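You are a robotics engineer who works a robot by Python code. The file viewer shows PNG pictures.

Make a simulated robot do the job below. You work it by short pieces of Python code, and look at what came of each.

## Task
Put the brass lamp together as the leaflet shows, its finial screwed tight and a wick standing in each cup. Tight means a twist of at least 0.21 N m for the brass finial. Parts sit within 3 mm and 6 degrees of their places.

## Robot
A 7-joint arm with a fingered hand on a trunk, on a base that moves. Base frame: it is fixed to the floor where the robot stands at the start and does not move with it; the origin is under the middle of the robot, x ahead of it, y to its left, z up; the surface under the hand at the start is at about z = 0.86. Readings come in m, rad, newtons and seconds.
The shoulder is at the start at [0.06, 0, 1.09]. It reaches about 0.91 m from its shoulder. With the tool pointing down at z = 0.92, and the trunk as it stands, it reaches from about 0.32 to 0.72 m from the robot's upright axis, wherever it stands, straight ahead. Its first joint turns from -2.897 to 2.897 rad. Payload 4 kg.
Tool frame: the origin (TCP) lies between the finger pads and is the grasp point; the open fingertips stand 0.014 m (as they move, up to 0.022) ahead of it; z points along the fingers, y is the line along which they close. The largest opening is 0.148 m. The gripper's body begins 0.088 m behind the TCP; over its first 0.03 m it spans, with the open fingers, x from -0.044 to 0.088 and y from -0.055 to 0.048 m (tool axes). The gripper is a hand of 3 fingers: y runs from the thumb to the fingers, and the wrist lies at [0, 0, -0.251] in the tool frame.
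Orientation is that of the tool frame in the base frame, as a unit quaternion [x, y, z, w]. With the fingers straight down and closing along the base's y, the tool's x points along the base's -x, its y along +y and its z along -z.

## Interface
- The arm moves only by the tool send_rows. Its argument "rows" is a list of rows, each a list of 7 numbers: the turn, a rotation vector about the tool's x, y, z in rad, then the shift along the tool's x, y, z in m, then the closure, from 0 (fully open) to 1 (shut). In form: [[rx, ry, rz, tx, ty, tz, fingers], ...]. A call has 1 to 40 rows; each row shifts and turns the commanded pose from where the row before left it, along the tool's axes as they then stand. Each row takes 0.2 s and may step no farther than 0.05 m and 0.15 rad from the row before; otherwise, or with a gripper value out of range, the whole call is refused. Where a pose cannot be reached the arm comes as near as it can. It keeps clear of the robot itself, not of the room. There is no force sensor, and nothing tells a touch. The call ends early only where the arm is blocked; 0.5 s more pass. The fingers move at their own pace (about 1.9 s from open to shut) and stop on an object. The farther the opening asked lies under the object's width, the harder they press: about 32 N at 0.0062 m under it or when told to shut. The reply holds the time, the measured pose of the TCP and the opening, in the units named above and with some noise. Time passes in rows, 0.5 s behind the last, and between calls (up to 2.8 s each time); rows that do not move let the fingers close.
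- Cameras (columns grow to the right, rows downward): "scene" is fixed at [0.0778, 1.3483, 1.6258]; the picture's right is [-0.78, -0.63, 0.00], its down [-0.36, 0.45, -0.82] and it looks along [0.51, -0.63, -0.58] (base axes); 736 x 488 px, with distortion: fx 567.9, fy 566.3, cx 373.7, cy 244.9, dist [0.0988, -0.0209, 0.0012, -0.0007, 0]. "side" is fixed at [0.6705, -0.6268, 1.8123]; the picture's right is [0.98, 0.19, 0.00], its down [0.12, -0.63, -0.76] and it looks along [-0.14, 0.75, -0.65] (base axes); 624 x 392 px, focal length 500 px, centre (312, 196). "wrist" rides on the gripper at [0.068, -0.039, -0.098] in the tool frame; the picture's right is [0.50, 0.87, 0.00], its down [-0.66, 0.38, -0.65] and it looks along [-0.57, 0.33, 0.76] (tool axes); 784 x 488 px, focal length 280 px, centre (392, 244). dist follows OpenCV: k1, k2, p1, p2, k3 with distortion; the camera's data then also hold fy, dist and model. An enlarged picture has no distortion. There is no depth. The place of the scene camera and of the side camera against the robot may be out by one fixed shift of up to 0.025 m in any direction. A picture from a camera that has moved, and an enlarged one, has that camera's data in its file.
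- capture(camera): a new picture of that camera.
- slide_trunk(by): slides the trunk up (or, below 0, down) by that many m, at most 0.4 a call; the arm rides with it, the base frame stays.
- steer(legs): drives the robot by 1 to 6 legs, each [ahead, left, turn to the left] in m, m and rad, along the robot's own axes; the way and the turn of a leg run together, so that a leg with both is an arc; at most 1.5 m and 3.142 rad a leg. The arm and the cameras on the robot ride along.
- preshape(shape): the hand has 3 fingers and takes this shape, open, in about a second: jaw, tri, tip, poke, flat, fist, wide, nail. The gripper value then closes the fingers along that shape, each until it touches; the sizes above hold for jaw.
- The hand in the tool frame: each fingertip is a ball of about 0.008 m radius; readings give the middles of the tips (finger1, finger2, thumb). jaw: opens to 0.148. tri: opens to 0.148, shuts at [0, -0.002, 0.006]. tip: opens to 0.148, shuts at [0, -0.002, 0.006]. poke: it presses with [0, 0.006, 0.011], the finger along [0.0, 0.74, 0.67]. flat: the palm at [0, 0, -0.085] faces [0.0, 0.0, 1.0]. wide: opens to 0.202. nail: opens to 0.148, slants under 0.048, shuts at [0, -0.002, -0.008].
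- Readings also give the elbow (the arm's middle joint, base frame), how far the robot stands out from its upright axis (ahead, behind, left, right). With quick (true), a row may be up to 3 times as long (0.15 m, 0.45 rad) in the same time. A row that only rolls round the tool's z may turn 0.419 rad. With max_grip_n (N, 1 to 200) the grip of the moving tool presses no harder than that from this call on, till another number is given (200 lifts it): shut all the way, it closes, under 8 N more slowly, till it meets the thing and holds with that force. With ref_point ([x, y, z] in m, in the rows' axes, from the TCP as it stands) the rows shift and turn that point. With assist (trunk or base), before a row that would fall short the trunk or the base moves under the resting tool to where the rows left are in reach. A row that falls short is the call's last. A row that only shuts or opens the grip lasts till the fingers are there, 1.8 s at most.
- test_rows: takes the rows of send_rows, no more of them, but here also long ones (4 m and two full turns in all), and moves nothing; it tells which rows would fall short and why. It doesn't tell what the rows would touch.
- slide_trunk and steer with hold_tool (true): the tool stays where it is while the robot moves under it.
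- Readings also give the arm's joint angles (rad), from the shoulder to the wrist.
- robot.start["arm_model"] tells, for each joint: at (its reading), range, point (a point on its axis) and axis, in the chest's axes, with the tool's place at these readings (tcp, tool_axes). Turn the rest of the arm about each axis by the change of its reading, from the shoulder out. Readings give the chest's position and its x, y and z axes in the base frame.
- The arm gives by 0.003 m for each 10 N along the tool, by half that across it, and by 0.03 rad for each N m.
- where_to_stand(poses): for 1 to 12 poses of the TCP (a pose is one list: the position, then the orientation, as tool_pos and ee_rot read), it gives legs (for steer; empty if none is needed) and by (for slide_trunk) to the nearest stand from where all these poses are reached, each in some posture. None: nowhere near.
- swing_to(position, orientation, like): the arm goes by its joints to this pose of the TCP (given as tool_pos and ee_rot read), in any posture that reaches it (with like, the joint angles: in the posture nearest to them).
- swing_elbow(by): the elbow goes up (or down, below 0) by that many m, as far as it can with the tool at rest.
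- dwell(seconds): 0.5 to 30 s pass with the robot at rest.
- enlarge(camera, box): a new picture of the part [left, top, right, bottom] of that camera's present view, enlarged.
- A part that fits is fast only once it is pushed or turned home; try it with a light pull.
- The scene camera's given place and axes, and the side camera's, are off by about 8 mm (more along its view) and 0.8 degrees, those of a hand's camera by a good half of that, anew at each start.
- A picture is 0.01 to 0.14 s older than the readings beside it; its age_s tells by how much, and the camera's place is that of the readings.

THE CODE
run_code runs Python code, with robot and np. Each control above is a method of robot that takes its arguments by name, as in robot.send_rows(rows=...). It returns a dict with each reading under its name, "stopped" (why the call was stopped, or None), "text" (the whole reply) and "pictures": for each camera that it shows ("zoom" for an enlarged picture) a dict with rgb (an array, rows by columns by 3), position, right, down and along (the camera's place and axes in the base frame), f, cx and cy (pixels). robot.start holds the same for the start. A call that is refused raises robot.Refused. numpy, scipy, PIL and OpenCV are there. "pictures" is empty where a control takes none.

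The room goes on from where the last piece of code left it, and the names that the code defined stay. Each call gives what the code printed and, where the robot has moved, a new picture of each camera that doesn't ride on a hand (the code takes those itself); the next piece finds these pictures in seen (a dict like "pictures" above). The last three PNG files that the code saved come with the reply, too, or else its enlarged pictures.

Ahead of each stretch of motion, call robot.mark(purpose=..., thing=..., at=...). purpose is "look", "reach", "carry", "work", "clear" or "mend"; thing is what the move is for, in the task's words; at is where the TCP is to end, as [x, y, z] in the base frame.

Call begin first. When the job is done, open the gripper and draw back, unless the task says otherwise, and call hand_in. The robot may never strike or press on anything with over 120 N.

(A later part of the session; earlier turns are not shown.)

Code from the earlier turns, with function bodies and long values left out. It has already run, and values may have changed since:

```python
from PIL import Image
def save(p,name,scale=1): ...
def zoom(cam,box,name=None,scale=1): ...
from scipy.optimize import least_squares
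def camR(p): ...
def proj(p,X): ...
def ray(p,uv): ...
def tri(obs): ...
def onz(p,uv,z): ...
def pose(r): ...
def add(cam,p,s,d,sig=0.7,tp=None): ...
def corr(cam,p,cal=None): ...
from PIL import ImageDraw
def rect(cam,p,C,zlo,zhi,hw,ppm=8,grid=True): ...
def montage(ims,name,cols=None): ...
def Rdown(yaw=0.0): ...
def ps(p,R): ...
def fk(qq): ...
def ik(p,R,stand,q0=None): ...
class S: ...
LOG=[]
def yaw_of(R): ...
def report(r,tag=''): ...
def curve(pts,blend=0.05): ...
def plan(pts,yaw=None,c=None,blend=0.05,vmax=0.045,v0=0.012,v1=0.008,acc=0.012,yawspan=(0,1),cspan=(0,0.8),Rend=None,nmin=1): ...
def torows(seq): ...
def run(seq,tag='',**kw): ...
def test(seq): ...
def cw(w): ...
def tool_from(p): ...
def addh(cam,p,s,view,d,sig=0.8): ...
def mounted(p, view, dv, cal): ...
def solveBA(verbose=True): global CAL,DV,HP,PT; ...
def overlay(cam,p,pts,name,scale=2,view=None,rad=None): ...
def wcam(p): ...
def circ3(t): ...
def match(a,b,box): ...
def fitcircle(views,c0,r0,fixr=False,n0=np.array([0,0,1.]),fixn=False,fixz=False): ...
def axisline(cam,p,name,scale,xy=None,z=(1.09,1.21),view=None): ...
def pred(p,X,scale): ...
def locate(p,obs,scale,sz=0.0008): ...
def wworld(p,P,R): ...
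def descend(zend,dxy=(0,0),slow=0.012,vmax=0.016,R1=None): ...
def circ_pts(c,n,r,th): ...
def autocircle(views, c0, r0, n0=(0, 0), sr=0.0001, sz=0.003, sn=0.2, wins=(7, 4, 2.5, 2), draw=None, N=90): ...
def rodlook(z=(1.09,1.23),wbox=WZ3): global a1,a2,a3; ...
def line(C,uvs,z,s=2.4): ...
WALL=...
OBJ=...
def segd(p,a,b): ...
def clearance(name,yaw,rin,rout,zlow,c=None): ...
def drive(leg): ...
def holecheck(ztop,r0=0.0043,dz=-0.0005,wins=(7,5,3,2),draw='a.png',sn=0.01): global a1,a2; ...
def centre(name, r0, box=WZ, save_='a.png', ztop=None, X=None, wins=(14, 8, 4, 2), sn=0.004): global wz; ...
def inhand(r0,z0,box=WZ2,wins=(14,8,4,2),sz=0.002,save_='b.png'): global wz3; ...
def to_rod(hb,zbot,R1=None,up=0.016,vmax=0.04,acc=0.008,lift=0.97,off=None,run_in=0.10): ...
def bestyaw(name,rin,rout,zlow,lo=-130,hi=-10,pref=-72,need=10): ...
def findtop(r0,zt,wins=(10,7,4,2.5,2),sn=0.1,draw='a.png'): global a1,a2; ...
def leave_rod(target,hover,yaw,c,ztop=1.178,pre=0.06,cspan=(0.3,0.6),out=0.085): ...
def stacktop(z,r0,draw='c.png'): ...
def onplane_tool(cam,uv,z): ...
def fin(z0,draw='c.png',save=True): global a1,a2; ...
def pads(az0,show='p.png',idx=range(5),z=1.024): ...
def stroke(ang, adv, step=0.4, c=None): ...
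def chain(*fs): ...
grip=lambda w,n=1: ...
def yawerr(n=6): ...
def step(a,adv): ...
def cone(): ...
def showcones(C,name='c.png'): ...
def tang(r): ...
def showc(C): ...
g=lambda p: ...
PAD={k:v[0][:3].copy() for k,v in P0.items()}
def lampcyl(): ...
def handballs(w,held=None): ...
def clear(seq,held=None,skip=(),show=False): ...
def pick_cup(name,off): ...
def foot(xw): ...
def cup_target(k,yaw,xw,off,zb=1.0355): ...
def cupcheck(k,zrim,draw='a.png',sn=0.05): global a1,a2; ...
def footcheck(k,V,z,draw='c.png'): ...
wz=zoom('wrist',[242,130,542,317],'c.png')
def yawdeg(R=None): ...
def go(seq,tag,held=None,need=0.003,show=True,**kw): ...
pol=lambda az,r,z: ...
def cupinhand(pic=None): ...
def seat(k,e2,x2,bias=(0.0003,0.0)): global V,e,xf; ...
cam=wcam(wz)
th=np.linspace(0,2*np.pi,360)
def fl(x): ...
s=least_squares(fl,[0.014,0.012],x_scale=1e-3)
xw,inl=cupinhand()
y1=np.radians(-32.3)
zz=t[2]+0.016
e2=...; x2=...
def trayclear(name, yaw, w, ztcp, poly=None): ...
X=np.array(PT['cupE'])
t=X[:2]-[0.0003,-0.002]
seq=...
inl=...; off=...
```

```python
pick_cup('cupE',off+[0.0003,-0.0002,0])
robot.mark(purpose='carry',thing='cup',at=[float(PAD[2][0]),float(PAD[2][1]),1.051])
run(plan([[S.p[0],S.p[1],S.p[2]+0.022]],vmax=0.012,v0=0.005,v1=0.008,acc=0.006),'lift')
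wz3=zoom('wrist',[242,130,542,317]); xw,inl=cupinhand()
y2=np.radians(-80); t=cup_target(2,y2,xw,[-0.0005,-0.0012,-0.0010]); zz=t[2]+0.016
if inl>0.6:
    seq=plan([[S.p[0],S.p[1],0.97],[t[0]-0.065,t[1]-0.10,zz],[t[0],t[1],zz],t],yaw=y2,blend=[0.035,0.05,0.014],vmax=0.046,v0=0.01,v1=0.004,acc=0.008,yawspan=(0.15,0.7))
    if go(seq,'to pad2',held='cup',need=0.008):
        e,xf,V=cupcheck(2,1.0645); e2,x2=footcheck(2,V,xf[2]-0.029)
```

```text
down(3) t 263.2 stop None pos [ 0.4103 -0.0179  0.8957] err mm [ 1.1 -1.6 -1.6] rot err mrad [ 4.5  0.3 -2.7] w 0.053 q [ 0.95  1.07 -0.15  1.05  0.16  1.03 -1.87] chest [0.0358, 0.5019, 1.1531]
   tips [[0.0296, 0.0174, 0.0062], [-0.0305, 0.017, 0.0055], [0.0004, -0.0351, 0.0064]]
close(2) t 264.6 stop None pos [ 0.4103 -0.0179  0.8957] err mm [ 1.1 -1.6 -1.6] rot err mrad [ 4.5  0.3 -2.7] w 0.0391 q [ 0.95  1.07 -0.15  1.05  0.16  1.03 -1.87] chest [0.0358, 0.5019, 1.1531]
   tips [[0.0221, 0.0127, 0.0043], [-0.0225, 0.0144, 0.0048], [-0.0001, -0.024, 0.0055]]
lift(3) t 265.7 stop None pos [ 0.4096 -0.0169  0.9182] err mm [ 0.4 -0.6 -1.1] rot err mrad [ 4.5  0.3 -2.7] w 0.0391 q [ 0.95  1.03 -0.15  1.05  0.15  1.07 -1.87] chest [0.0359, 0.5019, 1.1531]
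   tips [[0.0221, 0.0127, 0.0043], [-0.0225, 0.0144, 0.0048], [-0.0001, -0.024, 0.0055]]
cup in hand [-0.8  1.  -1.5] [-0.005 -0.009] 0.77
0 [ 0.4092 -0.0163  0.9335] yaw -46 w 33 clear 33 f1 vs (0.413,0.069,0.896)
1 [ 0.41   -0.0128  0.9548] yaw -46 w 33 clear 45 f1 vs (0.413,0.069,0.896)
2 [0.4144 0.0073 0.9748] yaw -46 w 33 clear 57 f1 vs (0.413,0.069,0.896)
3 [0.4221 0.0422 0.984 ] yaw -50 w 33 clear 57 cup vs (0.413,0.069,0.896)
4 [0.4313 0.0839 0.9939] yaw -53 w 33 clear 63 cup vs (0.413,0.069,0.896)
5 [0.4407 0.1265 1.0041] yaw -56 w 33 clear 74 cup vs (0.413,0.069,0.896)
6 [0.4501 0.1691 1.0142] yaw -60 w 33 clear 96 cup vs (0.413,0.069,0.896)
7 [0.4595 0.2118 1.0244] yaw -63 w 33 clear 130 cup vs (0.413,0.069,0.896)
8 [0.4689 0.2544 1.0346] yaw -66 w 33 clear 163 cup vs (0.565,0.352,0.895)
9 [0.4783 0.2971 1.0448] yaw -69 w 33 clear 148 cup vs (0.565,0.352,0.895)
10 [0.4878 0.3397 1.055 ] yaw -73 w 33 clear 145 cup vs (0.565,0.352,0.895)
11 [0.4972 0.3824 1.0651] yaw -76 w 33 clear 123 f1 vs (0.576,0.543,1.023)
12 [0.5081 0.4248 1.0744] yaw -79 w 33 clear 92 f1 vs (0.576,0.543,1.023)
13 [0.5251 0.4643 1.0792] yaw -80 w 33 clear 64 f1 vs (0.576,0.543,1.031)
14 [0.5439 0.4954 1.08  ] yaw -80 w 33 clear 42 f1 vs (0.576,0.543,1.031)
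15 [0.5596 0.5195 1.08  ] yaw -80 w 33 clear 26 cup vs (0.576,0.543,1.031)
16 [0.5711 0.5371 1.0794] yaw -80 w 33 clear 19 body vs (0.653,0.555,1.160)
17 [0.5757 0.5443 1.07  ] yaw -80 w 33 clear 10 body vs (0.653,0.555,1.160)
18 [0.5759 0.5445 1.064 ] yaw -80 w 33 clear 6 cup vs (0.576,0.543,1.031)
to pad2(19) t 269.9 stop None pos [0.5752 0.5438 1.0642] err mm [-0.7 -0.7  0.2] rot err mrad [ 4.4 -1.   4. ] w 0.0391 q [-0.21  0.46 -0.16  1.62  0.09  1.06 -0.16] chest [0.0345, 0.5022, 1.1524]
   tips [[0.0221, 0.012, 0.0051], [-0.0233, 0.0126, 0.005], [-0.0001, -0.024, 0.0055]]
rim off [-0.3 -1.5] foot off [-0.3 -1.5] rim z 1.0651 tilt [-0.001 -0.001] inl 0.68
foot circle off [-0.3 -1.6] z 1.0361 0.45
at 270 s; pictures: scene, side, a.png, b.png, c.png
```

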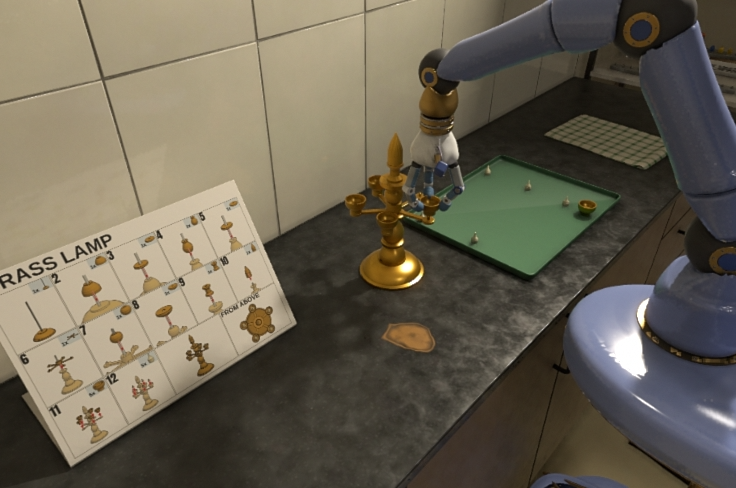

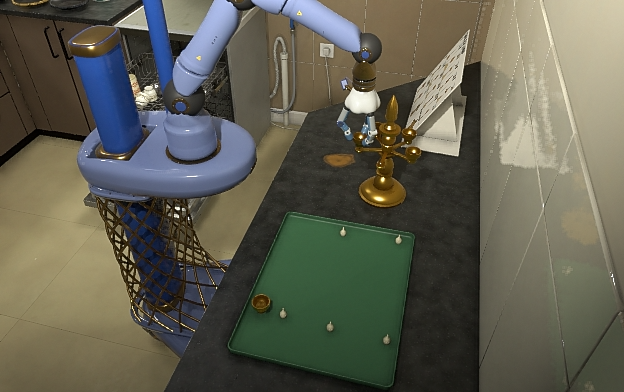

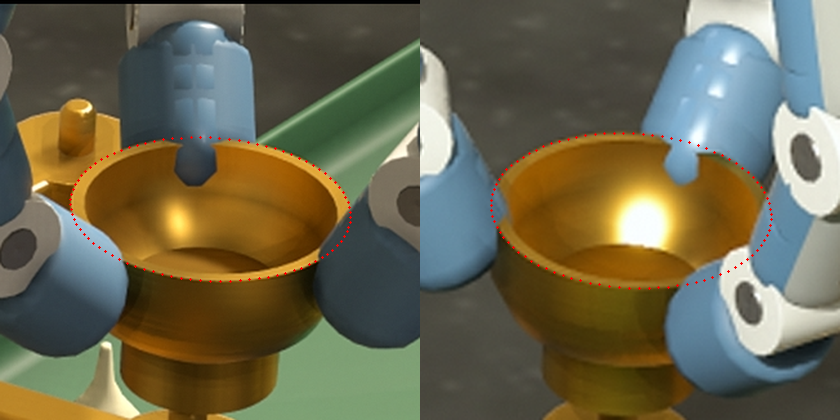

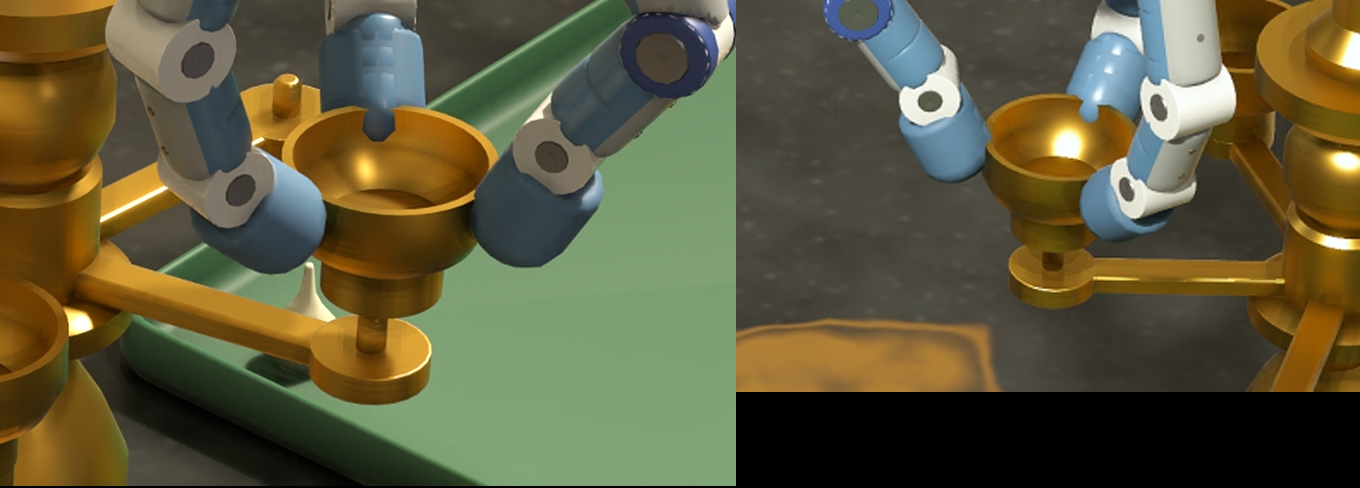

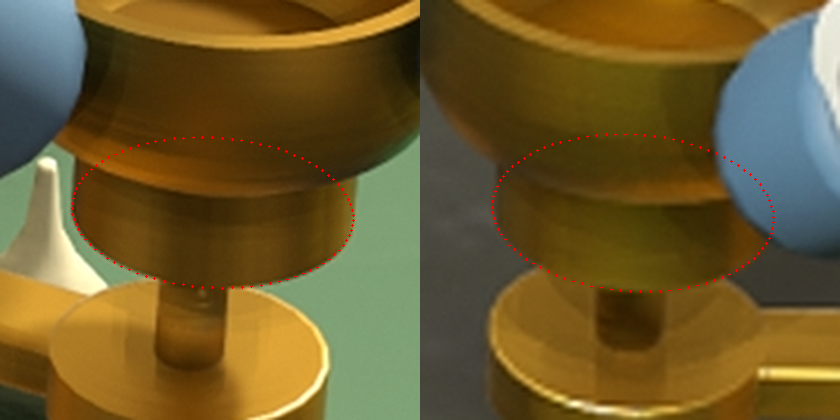

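```python
if seat(2,e2,x2,bias=(0.0001,0.0)):
    import shutil; shutil.copy('b.png','c.png')
    for y in range(-26,-10,3): print(y,trayclear('cupD',np.radians(y),0.053,0.8960))
    X=np.array(PT['cupD']); t=X[:2]-[0.0003,-0.0025]
    seq=plan([[S.p[0],S.p[1],1.088],[S.p[0]-0.06,S.p[1]-0.09,1.082],[t[0],t[1],0.975],[t[0],t[1],0.923]],yaw=np.radians(-20),c=cw(0.053),blend=[0.016,0.05,0.04],vmax=0.048,v0=0.010,v1=0.008,acc=0.010,yawspan=(0.3,0.9),cspan=(0.3,0.6))
    robot.mark(purpose='reach',thing='cup',at=[float(X[0]),float(X[1]),0.895])
    if go(seq,'to cupD',need=0.007,show=False): off,inl=centre('cupD',0.0209,ztop=0.8958,wins=(12,7,4,2))
```

```text
down(4) t 271.1 stop None pos [0.5752 0.5451 1.0497] err mm [-0.8 -1.   0. ] rot err mrad [ 4.4 -1.   4. ] w 0.0371 q [-0.21  0.48 -0.16  1.64  0.09  1.03 -0.16] chest [0.0345, 0.5022, 1.1525]
   tips [[0.0192, 0.0106, 0.0036], [-0.0208, 0.0116, 0.0046], [-0.0006, -0.022, 0.0043]]
rim off [-0.6  1.4] foot off [-0.4  2. ] rim z 1.0514 tilt [-0.008 -0.023] inl 0.39
foot circle off [-0.3  0.9] z 1.0226 0.31
release(1) t 272.5 stop None pos [0.5764 0.5453 1.0487] err mm [ 0.4 -0.8 -1. ] rot err mrad [ 4.4 -1.   4. ] w 0.0536 q [-0.21  0.48 -0.16  1.64  0.09  1.03 -0.16] chest [0.0345, 0.5022, 1.1524]
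   tips [[0.0303, 0.0165, 0.0046], [-0.0299, 0.0167, 0.0063], [0.0003, -0.0347, 0.0061]]
rim off [-0.5  0.9] foot off [-0.4  0.9] rim z 1.0516 tilt [-0.002  0.001] inl 0.98
-26 [('wickE', 3.3), ('front', 4.2)]
-23 [('front', 3.3), ('wickE', 5.0)]
-20 [('front', 2.5), ('wickE', 6.8)]
-17 [('front', 1.8), ('wickE', 8.8)]
-14 [('front', 1.3), ('wickE', 10.8)]
-11 [('front', 1.0), ('wickE', 13.0)]
to cupD(16) t 276.1 stop None pos [0.4135 0.0711 0.9212] err mm [ 0.5 -0.5 -1.8] rot err mrad [6.6 2.9 3.3] w 0.0549 q [ 0.88  0.81 -0.08  1.48  0.08  0.86 -2.22] chest [0.0346, 0.5021, 1.1524]
   tips [[0.0303, 0.0165, 0.0046], [-0.0299, 0.0179, 0.0064], [0.0003, -0.0347, 0.0061]]
part in tool [-0.7 -0.7 26. ] r 0.0209 inl 0.98 actual-cmd [-0.1 -1.6 -1.2] readings-cmd [ 0.2 -1.6 -0.8]
at 276 s; pictures: scene, side, c.png, a.png, fit.png
```

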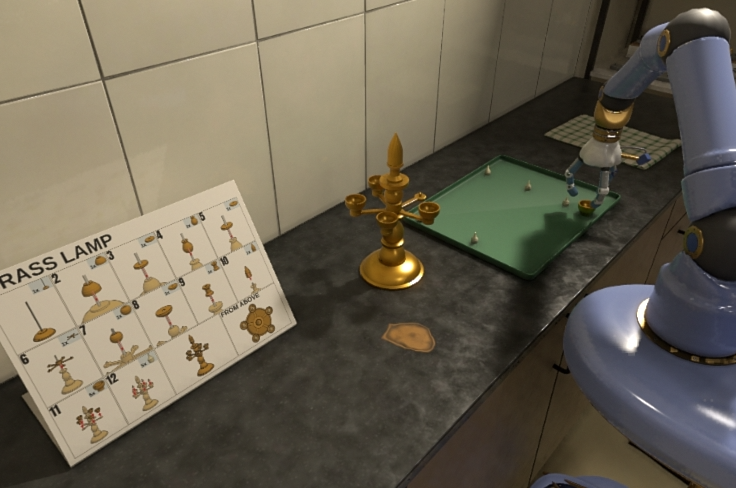

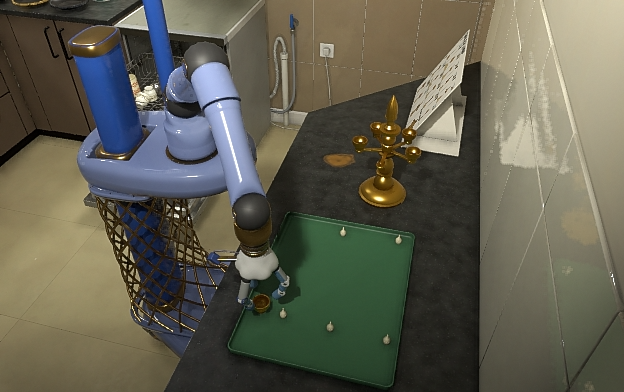

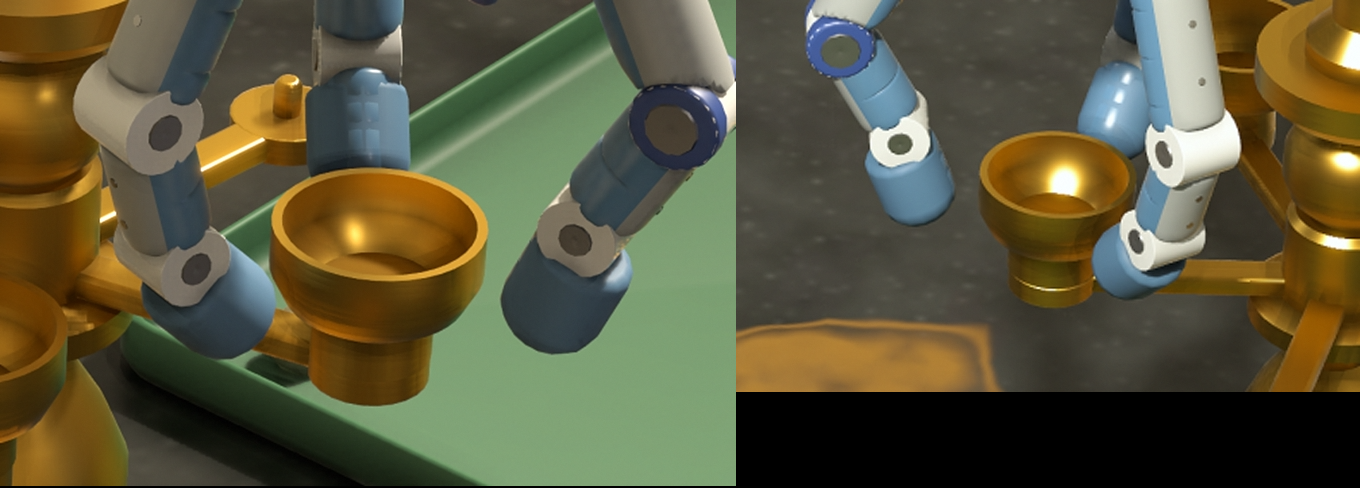

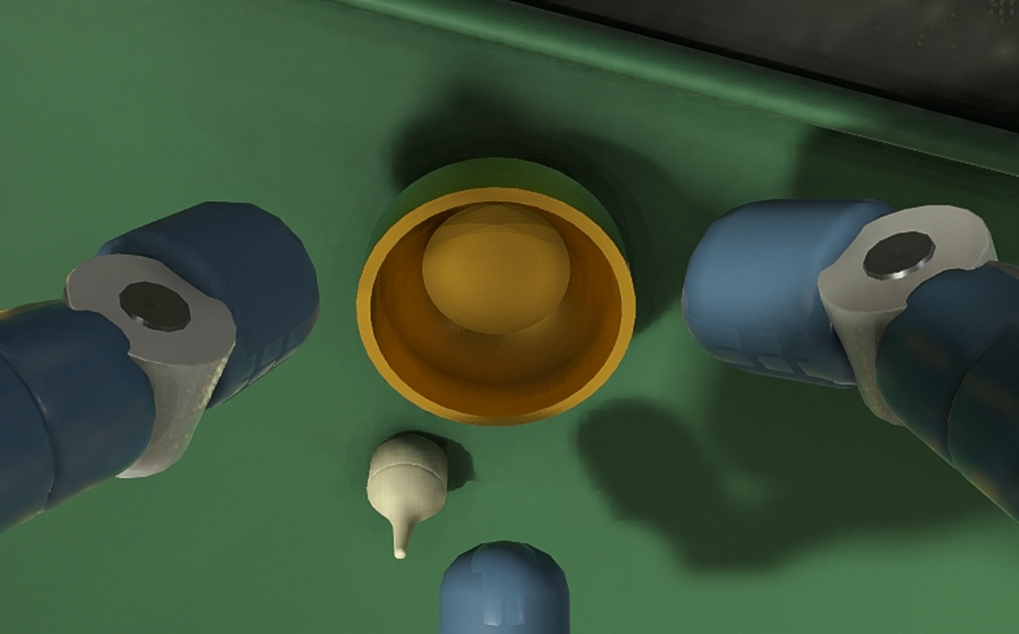

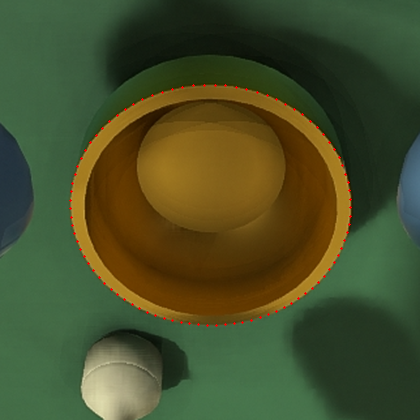

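```python
P3=pads(45.2,show=None,idx=[3]); PAD[3]=P3[3][0][:3].copy()
pick_cup('cupD',off+[0.0003,-0.0002,-0.0008])
robot.mark(purpose='carry',thing='cup',at=[float(PAD[3][0]),float(PAD[3][1]),1.051])
run(plan([[S.p[0],S.p[1],S.p[2]+0.022]],vmax=0.012,v0=0.005,v1=0.008,acc=0.006),'lift')
wz3=zoom('wrist',[242,130,542,317]); xw,inl=cupinhand()
y3=np.radians(-10); t=cup_target(3,y3,xw,[-0.0008,-0.0022,-0.0006]); zz=t[2]+0.016
if inl>0.6:
    seq=plan([[S.p[0],S.p[1],0.97],[t[0]-0.05,t[1]-0.10,zz],[t[0],t[1],zz],t],yaw=y3,blend=[0.035,0.05,0.014],vmax=0.046,v0=0.01,v1=0.004,acc=0.008,yawspan=(0.15,0.7))
    if go(seq,'to pad3',held='cup',need=0.008):
        e,xf,V=cupcheck(3,1.0645); e2,x2=footcheck(3,V,xf[2]-0.029)
```

```text
3 [0.6411 0.4781 1.0226] rho 79.0 az 261.0 r 12.0 0.86
down(3) t 277.2 stop None pos [0.4129 0.07   0.8963] err mm [-0.2 -0.9 -0.5] rot err mrad [ 3.9 -0.7  3.3] w 0.0549 q [ 0.87  0.86 -0.1   1.48  0.11  0.81 -2.24] chest [0.0345, 0.5021, 1.1522]
   tips [[0.0303, 0.0165, 0.0046], [-0.0299, 0.0179, 0.0064], [0.0003, -0.0347, 0.0061]]
close(2) t 278.7 stop None pos [0.4128 0.0701 0.896 ] err mm [-0.3 -0.8 -0.8] rot err mrad [ 3.9 -0.7  3.3] w 0.0381 q [ 0.87  0.86 -0.1   1.48  0.11  0.81 -2.24] chest [0.0345, 0.502, 1.1522]
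   tips [[0.023, 0.0131, 0.0048], [-0.0225, 0.0131, 0.0045], [0.0001, -0.0249, 0.0064]]
lift(3) t 279.8 stop None pos [0.4131 0.0686 0.9182] err mm [ 0.  -2.3 -0.6] rot err mrad [ 3.9 -0.7  3.3] w 0.0384 q [ 0.87  0.82 -0.1   1.48  0.11  0.85 -2.24] chest [0.0346, 0.502, 1.1522]
   tips [[0.023, 0.0131, 0.0048], [-0.0225, 0.0131, 0.0045], [0.0001, -0.0249, 0.0064]]
cup in hand [-0.2  1.1 -0.9] [-0.007  0.007] 0.79
0 [0.4131 0.0709 0.9332] yaw -20 w 33 clear 24 f2 vs (0.469,0.060,0.895)
1 [0.4149 0.074  0.9552] yaw -20 w 33 clear 37 f2 vs (0.469,0.060,0.895)
2 [0.4251 0.0917 0.9766] yaw -19 w 33 clear 53 cup vs (0.469,0.060,0.895)
3 [0.4433 0.1232 0.9887] yaw -18 w 33 clear 69 cup vs (0.469,0.060,0.895)
4 [0.4648 0.1604 1.002 ] yaw -17 w 33 clear 92 cup vs (0.469,0.060,0.895)
5 [0.4867 0.1983 1.0156] yaw -16 w 33 clear 122 th vs (0.469,0.060,0.895)
6 [0.5087 0.2362 1.0291] yaw -15 w 33 clear 153 cup vs (0.565,0.352,0.895)
7 [0.5306 0.2741 1.0427] yaw -14 w 33 clear 137 cup vs (0.565,0.352,0.895)
8 [0.5525 0.3121 1.0562] yaw -12 w 33 clear 134 cup vs (0.565,0.352,0.895)
9 [0.5744 0.3501 1.0694] yaw -11 w 33 clear 107 f2 vs (0.641,0.478,1.023)
10 [0.5956 0.3888 1.0778] yaw -10 w 33 clear 76 f2 vs (0.641,0.478,1.023)
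11 [0.6131 0.4228 1.0802] yaw -10 w 33 clear 49 cup vs (0.641,0.478,1.023)
12 [0.6266 0.4499 1.0802] yaw -10 w 33 clear 28 cup vs (0.641,0.478,1.031)
13 [0.6366 0.4699 1.0799] yaw -10 w 33 clear 21 cup vs (0.641,0.478,1.031)
14 [0.641  0.4786 1.0707] yaw -10 w 33 clear 9 body vs (0.653,0.555,1.160)
15 [0.6412 0.4791 1.0642] yaw -10 w 33 clear 7 cup vs (0.641,0.478,1.031)
to pad3(16) t 283.4 stop None pos [0.6398 0.479  1.0629] err mm [-1.4 -0.1 -1.3] rot err mrad [2.2 1.8 2.3] w 0.0388 q [ 0.05  0.64  0.02  1.31 -0.01  1.19 -1.44] chest [0.0368, 0.501, 1.1546]
   tips [[0.0219, 0.0138, 0.0046], [-0.0225, 0.0131, 0.0045], [-0.0005, -0.0252, 0.0051]]
rim off [-0.4  0.6] foot off [-0.4  0.7] rim z 1.0645 tilt [-0.002 -0.003] inl 0.43
foot circle off [-0.2  0.6] z 1.0355 0.32
at 283 s; pictures: scene, side, a.png, b.png, c.png
```

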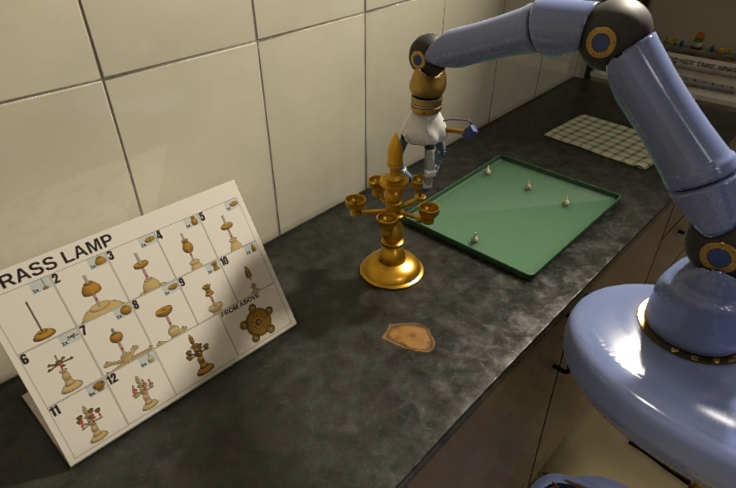

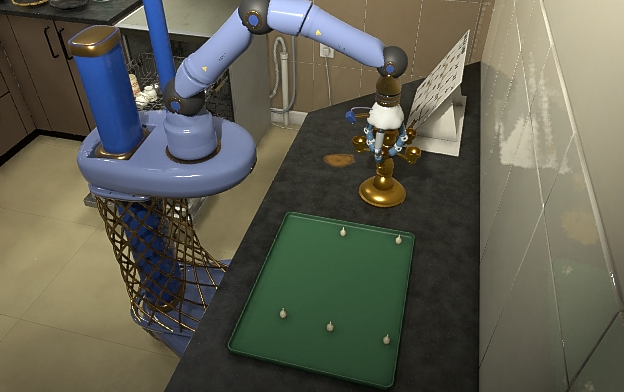

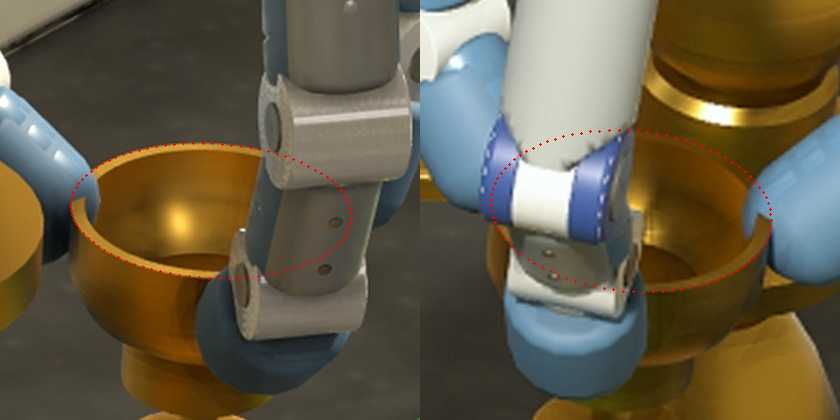

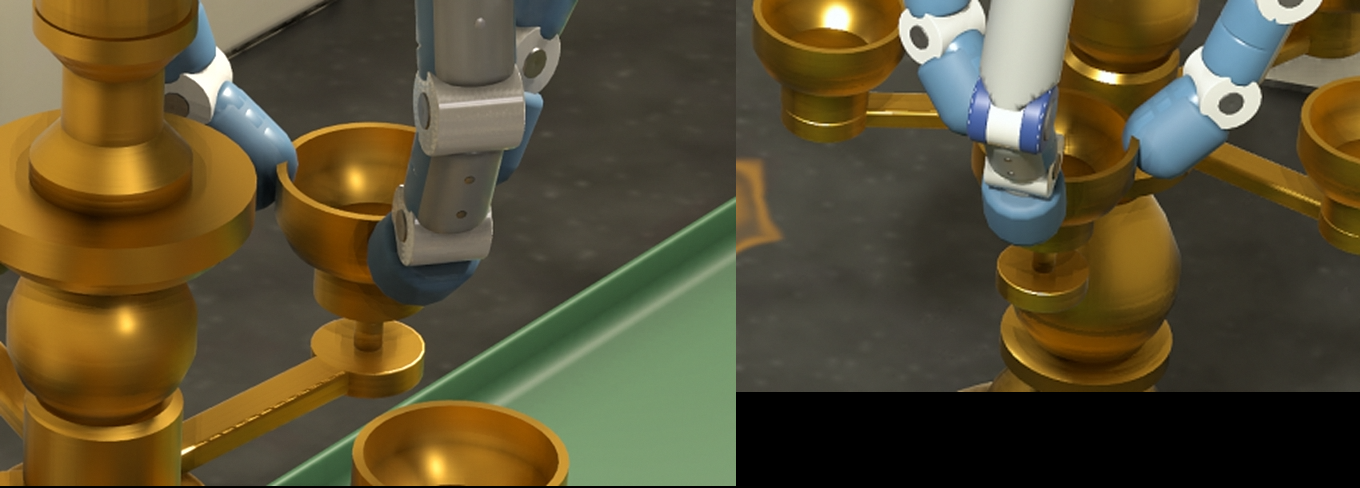

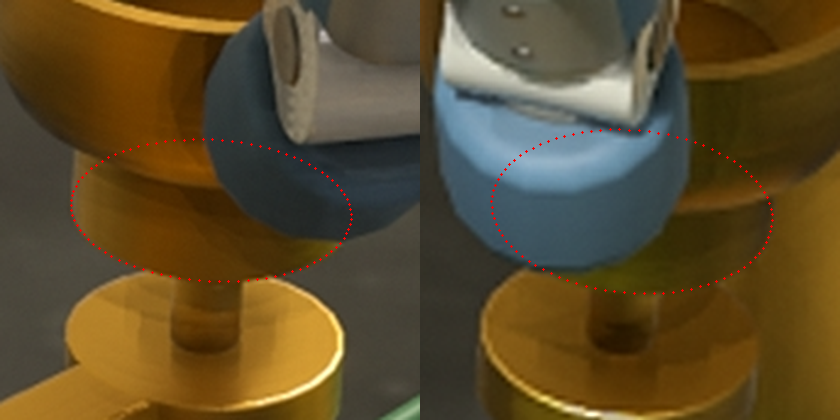

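```python
seat(3,np.array([-0.0003,0.0006]),x2,bias=(0.0002,0))
shutil.copy('b.png','c.png')
z1=zoom('scene',[464,228,488,248],'a.png'); z3=zoom('scene',[115,355,175,415],'b.png')
```

```text
down(4) t 284.7 stop None pos [0.6402 0.4777 1.0507] err mm [-1.1 -0.8  0.2] rot err mrad [ 2.  -0.2  2.3] w 0.0352 q [ 0.05  0.66  0.02  1.33 -0.01  1.16 -1.44] chest [0.0366, 0.5011, 1.1546]
   tips [[0.0201, 0.0115, 0.0036], [-0.0207, 0.0116, 0.0045], [0.0007, -0.0216, 0.0052]]
rim off [-1.6 -1.1] foot off [-0.3 -0.3] rim z 1.0520 tilt [-0.042 -0.025] inl 0.29
foot circle off [-0.1  0.3] z 1.0229 0.24
release(1) t 286.2 stop None pos [0.6408 0.4768 1.051 ] err mm [-0.5 -1.7  0.5] rot err mrad [ 2.  -0.2  2.3] w 0.0541 q [ 0.05  0.66  0.02  1.33 -0.01  1.16 -1.44] chest [0.0367, 0.501, 1.1546]
   tips [[0.03, 0.0166, 0.006], [-0.031, 0.0173, 0.0053], [0.0001, -0.0348, 0.0059]]
rim off [-0.  -0.4] foot off [ 0.  -0.5] rim z 1.0517 tilt [-0.002  0.001] inl 0.57
at 286 s; pictures: scene, side, c.png, a.png, b.png
```

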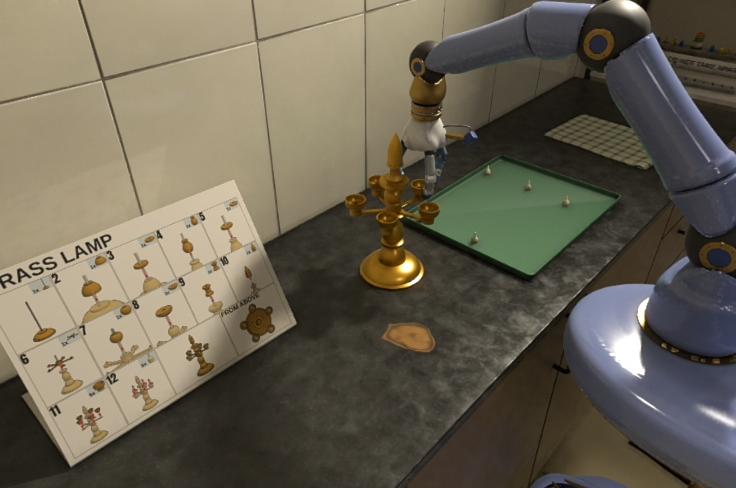

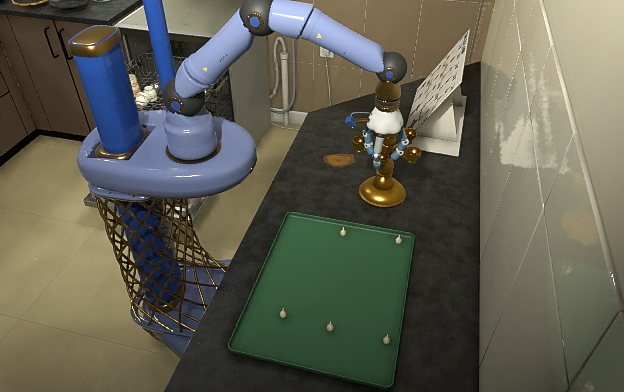

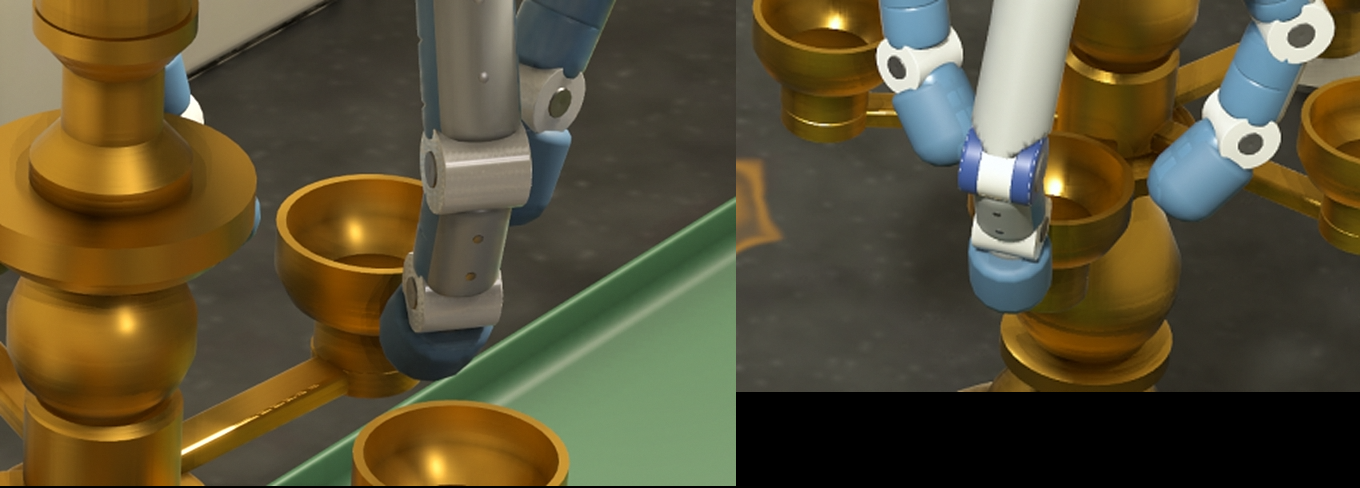

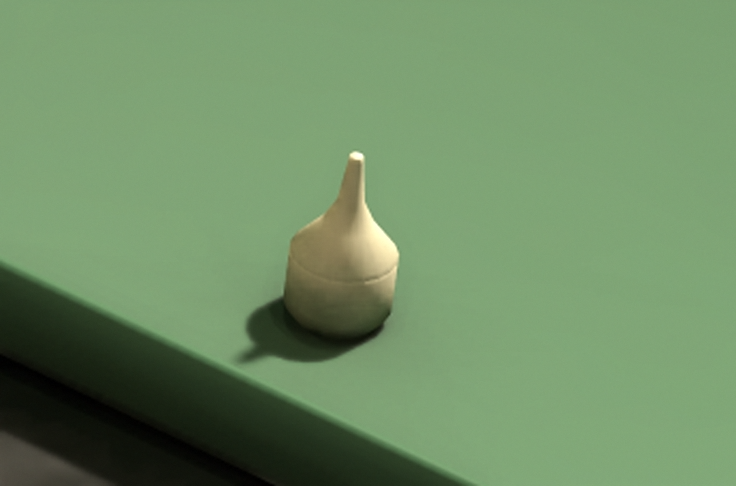

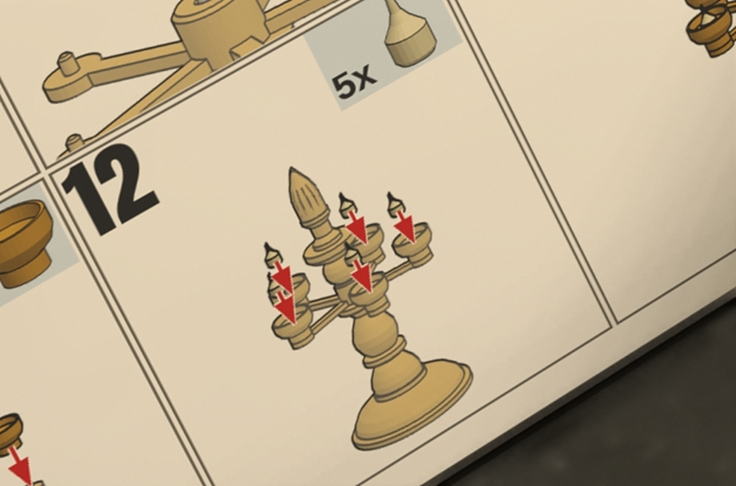

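```python
def wicktip(name,box=[332,170,452,245],save='a.png',guess=None):
    # the wick's tip in the hand camera; returns the hand's offset (actual - commanded)
    global wz
    wz=zoom('wrist',box); cam=wcam(wz); X=np.array(PT[name]); X[2]=0.8947
    pr=(pose(S.last)[0]+tool_from(wz)[0])/2; c0=S.R.T@(X-pr)
    im=Image.fromarray(np.asarray(wz['rgb']).astype(np.uint8)); d=ImageDraw.Draw(im); th=np.linspace(0,2*np.pi,40,endpoint=False)
    for h,r_ in ((0,0.0011),(0.0165,0.008),(0.028,0.007)):
        for u,v in proj(cam,circ_pts(c0+[0,0,h],np.array([0,0,1.]),r_,th)): d.ellipse([u-1,v-1,u+1,v+1],fill=(255,0,0))
    im.save(save); print('predicted in tool',np.round(c0*1000,1),'px',np.round(proj(cam,c0),1)); return c0
X=np.array(PT['wickA']); print(X); t=X[:2]-[0.0002,-0.0013]
seq=plan([[S.p[0],S.p[1],1.088],[S.p[0]+0.02,S.p[1]-0.095,1.08],[t[0],t[1],0.985],[t[0],t[1],0.918]],yaw=np.radians(10),c=cw(0.016),blend=[0.016,0.04,0.04],vmax=0.042,v0=0.010,v1=0.007,acc=0.010,yawspan=(0.3,0.9),cspan=(0.3,0.75))
robot.mark(purpose='reach',thing='wick',at=[float(X[0]),float(X[1]),0.895])
if go(seq,'to wickA',need=0.007): c0=wicktip('wickA',box=[312,130,472,230]); z1=zoom('side',[375,205,425,250],'b.png')
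```

```text
[0.71417288 0.35128991 0.8951274 ]
0 [0.6413 0.4785 1.0654] yaw -10 w 54 clear 4 th vs (0.641,0.478,1.052)
1 [0.6431 0.4701 1.0861] yaw -10 w 54 clear 10 f1 vs (0.641,0.478,1.052)
2 [0.6501 0.4368 1.0845] yaw -10 w 54 clear 19 f1 vs (0.641,0.478,1.052)
3 [0.6603 0.3983 1.0771] yaw -7 w 46 clear 20 f1 vs (0.641,0.478,1.052)
4 [0.6778 0.3739 1.0502] yaw -3 w 37 clear 37 f1 vs (0.641,0.478,1.052)
5 [0.6969 0.3626 1.0156] yaw 0 w 29 clear 50 f1 vs (0.641,0.478,1.052)
6 [0.7102 0.3548 0.9797] yaw 3 w 20 clear 62 f1 vs (0.641,0.478,1.052)
7 [0.7139 0.3526 0.9498] yaw 7 w 16 clear 41 th vs (0.714,0.351,0.895)
8 [0.714  0.3526 0.9291] yaw 10 w 16 clear 20 th vs (0.714,0.351,0.895)
9 [0.714  0.3526 0.918 ] yaw 10 w 16 clear 10 th vs (0.714,0.351,0.895)
to wickA(10) t 288.7 stop None pos [0.7135 0.3528 0.9185] err mm [-0.5  0.2  0.5] rot err mrad [4.  0.3 3.7] w 0.0159 q [ 0.26  1.15  0.08  0.81 -0.08  1.18 -1.96] chest [0.0367, 0.5009, 1.1546]
   tips [[0.0082, 0.0048, 0.0019], [-0.0083, 0.0052, 0.0027], [-0.0009, -0.0098, 0.0024]]
predicted in tool [-0.9 -0.4 23.4] px [[374.2 376.9]]
at 289 s; pictures: scene, side, a.png, b.png
```

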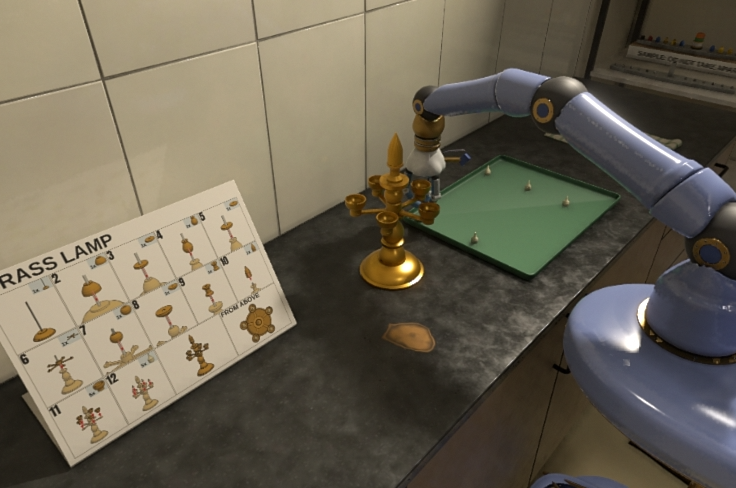

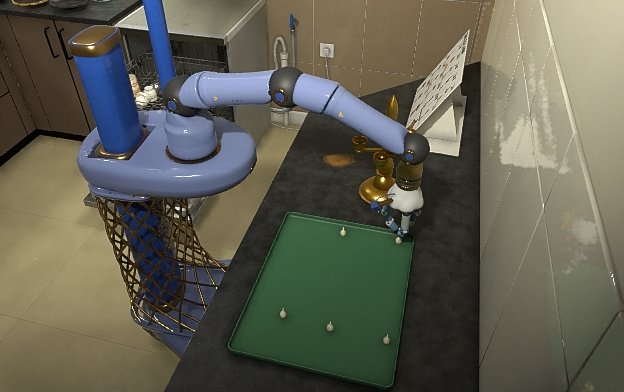

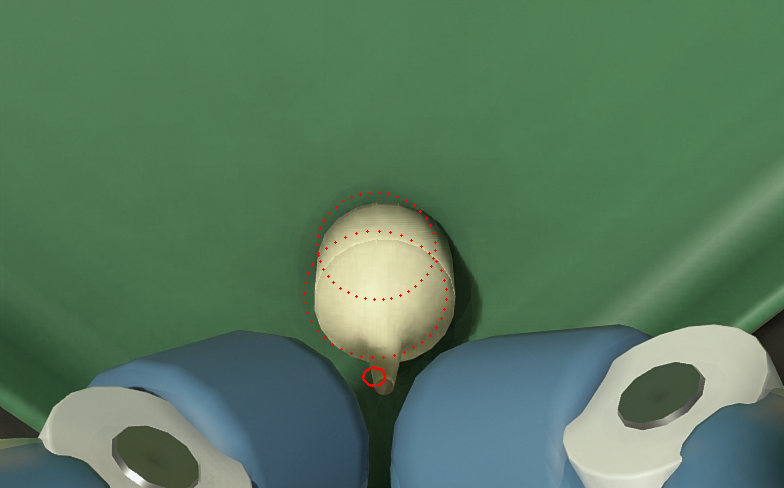

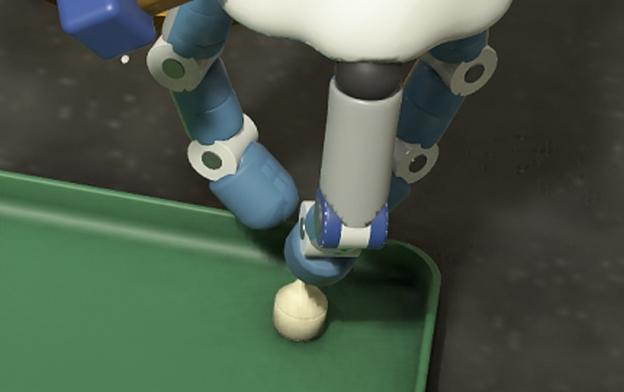

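```python
w1=zoom('wrist',[292,150,492,275],'a.png'); z2=zoom('side',[385,205,425,250],'b.png'); z3=zoom('scene',[400,170,460,230],'c.png')
print(S.last['text'][:700]); print(S.c)
for t_,r_,p_,R_,c_ in LOG:
    T=np.array(r_['fingertips']); 
    if r_['width']<0.034: print(t_,r_['shape'],'cmd %.1f'%(148*(1-c_)),'w',r_['width'],'rho',np.round(np.linalg.norm(T[:,:2],axis=1)*1000,1),'z',np.round(T[:,2]*1000,1))
```

```text
time_s: 288.7
tool_pos: [0.7135, 0.3528, 0.9185]
ee_rot: [-0.089, 0.996, 0.002, 0.0]
width: 0.0159
shape: tri
fingertips: [[0.0082, 0.0048, 0.0019], [-0.0083, 0.0052, 0.0027], [-0.0009, -0.0098, 0.0024]]
joint angles: [0.265, 1.154, 0.079, 0.81, -0.079, 1.182, -1.955]
elbow: [0.4077, 0.4184, 1.259]
joints allow a turn about the tool's z of: [5.236, -1.222]
trunk travel left (down, up): [-0.588, 0.002]
robot x, y, heading: [0.0379, 0.4986, -0.002]
stands out: [0.73, 0.294, 0.342, 0.305]
chest position: [0.0367, 0.5009, 1.1546]
chest axes: [[1.0, -0.0027, -0.0001], [0.0027, 1.0, 0.0], [0.0001, 0.0, 1.0]]
0.8918918918918919
close(1) jaw cmd 0.0 w 0.0 rho [7.4 7.4 5.1] z [5.8 5.  6. ]
lift(4) jaw cmd 0.0 w 0.0 rho [6.1 6.9 5.2] z [6.1 5.9 5.4]
close(1) nail cmd 22.5 w 0.028 rho [20.6 21.7 22.3] z [-9.2 -8.  -9.4]
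lift(3) nail cmd 22.5 w 0.0269 rho [20.6 20.7 22.3] z [-9.2 -7.8 -9.4]
over rod(18) nail cmd 22.5 w 0.0267 rho [20.6 21.6 21. ] z [-9.2 -8.  -8.7]
down rod(13) nail cmd 22.5 w 0.0265 rho [21.1 20.8 21. ] z [-7.8 -7.6 -8.7]
lift(3) nail cmd 28.5 w 0.0328 rho [25.  23.8 23.3] z [-7.5 -8.7 -9.3]
raise(17) nail cmd 28.5 w 0.0326 rho [25.2 23.8 23.3] z [-8.3 -8.7 -9.3]
drive nail cmd 28.5 w 0.0322 rho [24.5 23.8 23.3] z [-8.  -8.7 -9.3]
over rod(4) nail cmd 28.5 w 0.0322 rho [24.5 23.8 23.3] z [-8.  -8.7 -9.3]
down rod(11) nail cmd 28.5 w 0.032 rho [24.5 23.8 21.9] z [-8.  -8.7 -8.2]
close(1) tri cmd 23.0 w 0.0298 rho [20.3 21.  22.4] z [5.5 5.6 5.2]
lift(3) tri cmd 23.0 w 0.0274 rho [20.3 21.  21.2] z [5.5 5.6 6.1]
to rod(14) tri cmd 23.0 w 0.0277 rho [20.3 21.  21.2] z [5.5 5.6 6.1]
down(9) tri cmd 23.0 w 0.0276 rho [21.5 21.5 21.2] z [5.1 5.8 6.1]
close(2) tri cmd 21.0 w 0.0291 rho [21.8 18.8 21. ] z [4.3 5.4 5.2]
lift(3) tri cmd 21.0 w 0.0279 rho [20.9 18.8 21. ] z [5.1 5.4 5.2]
to rod(16) tri cmd 21.0 w 0.0283 rho [20.9 19.3 21. ] z [5.1 4.9 5.2]
down(3) tri cmd 21.0 w 0.0283 rho [20.9 19.3 21. ] z [5.1 4.9 5.2]
down(2) tri cmd 21.0 w 0.0283 rho [20.9 19.5 20.9] z [5.1 4.  5.4]
stroke1(15) tri cmd 21.0 w 0.0289 rho [20.9 19.5 20.6] z [5.1 4.  4.3]
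stroke2(32) tri cmd 21.0 w 0.0272 rho [20.6 20.  20.6] z [5.5 4.9 4.3]
stroke3(32) tri cmd 21.0 w 0.0286 rho [20.1 20.  20.6] z [4.9 4.9 4.3]
stroke4(32) tri cmd 21.0 w 0.0266 rho [20.6 21.3 19.8] z [5.  4.4 6.3]
stroke5a(22) tri cmd 19.0 w 0.0266 rho [18.5 18.8 19.8] z [5.8 4.9 5.4]
step(2) tri cmd 19.0 w 0.0262 rho [18.5 19.6 19.8] z [5.8 5.2 5.4]
step(2) tri cmd 19.0 w 0.026 rho [18.5 19.6 19.8] z [5.8 5.2 5.4]
step(2) tri cmd 19.0 w 0.0259 rho [18.5 19.2 19.8] z [5.8 4.7 5.4]
step(2) tri cmd 19.0 w 0.0252 rho [20.  19.2 19.8] z [6.6 4.7 5.4]
step(2) tri cmd 19.0 w 0.0256 rho [20.4 18.4 19.8] z [5.7 5.1 5.4]
step(2) tri cmd 19.0 w 0.0252 rho [20.4 19.8 19.8] z [5.7 4.9 5.4]
step(2) tri cmd 19.0 w 0.0252 rho [20.4 19.8 19.8] z [5.7 4.9 5.4]
step(2) tri cmd 19.0 w 0.0254 rho [20.4 20.  19.8] z [5.7 5.8 5.4]
squeeze(1) tri cmd 13.0 w 0.026 rho [19.8 20.  19.5] z [4.7 5.8 5.4]
step(2) tri cmd 13.0 w 0.0267 rho [20.3 18.6 18.9] z [5.9 4.5 3.8]
step(2) tri cmd 13.0 w 0.0266 rho [18.9 18.6 18.9] z [4.8 4.5 3.8]
step(2) tri cmd 13.0 w 0.0267 rho [18.9 18.5 18.9] z [4.8 5.9 3.8]
to wickA(10) tri cmd 16.0 w 0.0159 rho [9.5 9.8 9.8] z [1.9 2.7 2.4]
at 289 s; pictures: a.png, b.png, c.png
```

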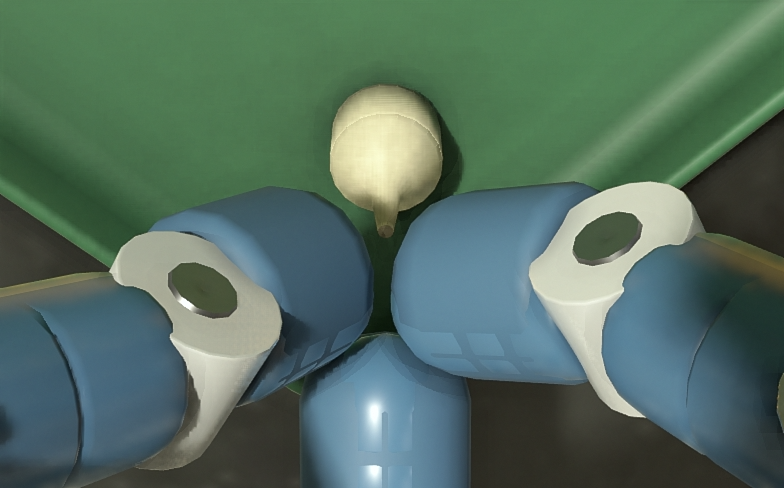

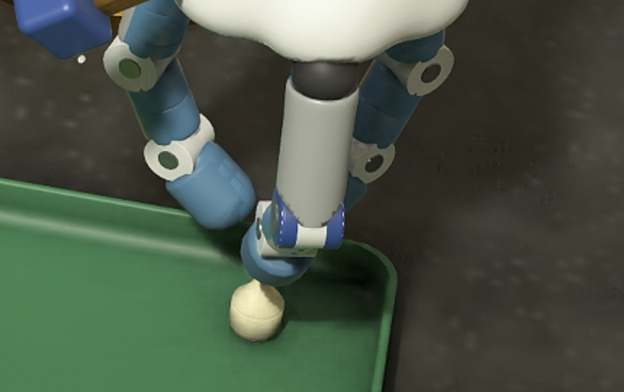

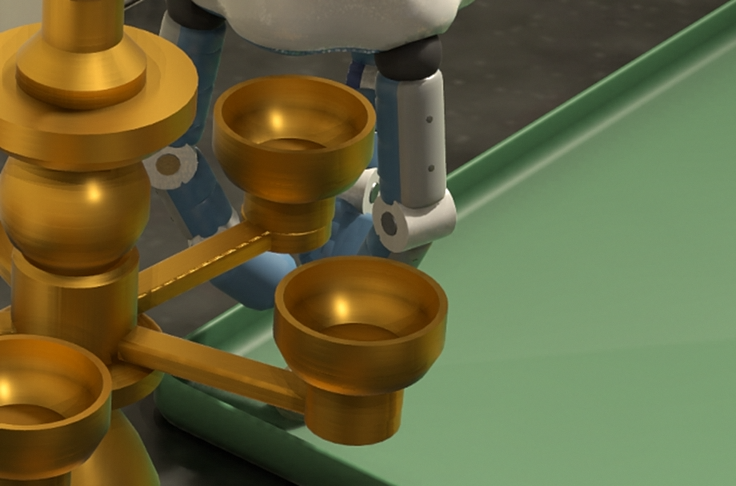

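```python
cam=wcam(wz); q=onplane_tool(cam,(385,385.5),c0[2]); print('tip in tool',np.round(q*1000,1))
d=S.R@np.array([q[0],q[1],0])
run([(S.p+d+[0,0,-0.003],S.R,cw(0.022))],'centre')
c0=wicktip('wickA',box=[312,130,472,230])
```

```text
tip in tool [-1.3  1.1 23.4]
centre(1) t 289.2 stop None pos [0.7137 0.3531 0.9153] err mm [-1.3 -0.7  0.3] rot err mrad [4.  0.3 1.7] w 0.0219 q [ 0.26  1.16  0.08  0.81 -0.08  1.18 -1.95] chest [0.0368, 0.501, 1.1546]
   tips [[0.0161, 0.0105, 0.0052], [-0.0161, 0.0087, 0.0057], [-0.0002, -0.018, 0.0057]]
predicted in tool [ 0.3 -0.8 20.3] px [[376.5 383.5]]
at 289 s; pictures: scene, side, a.png
```

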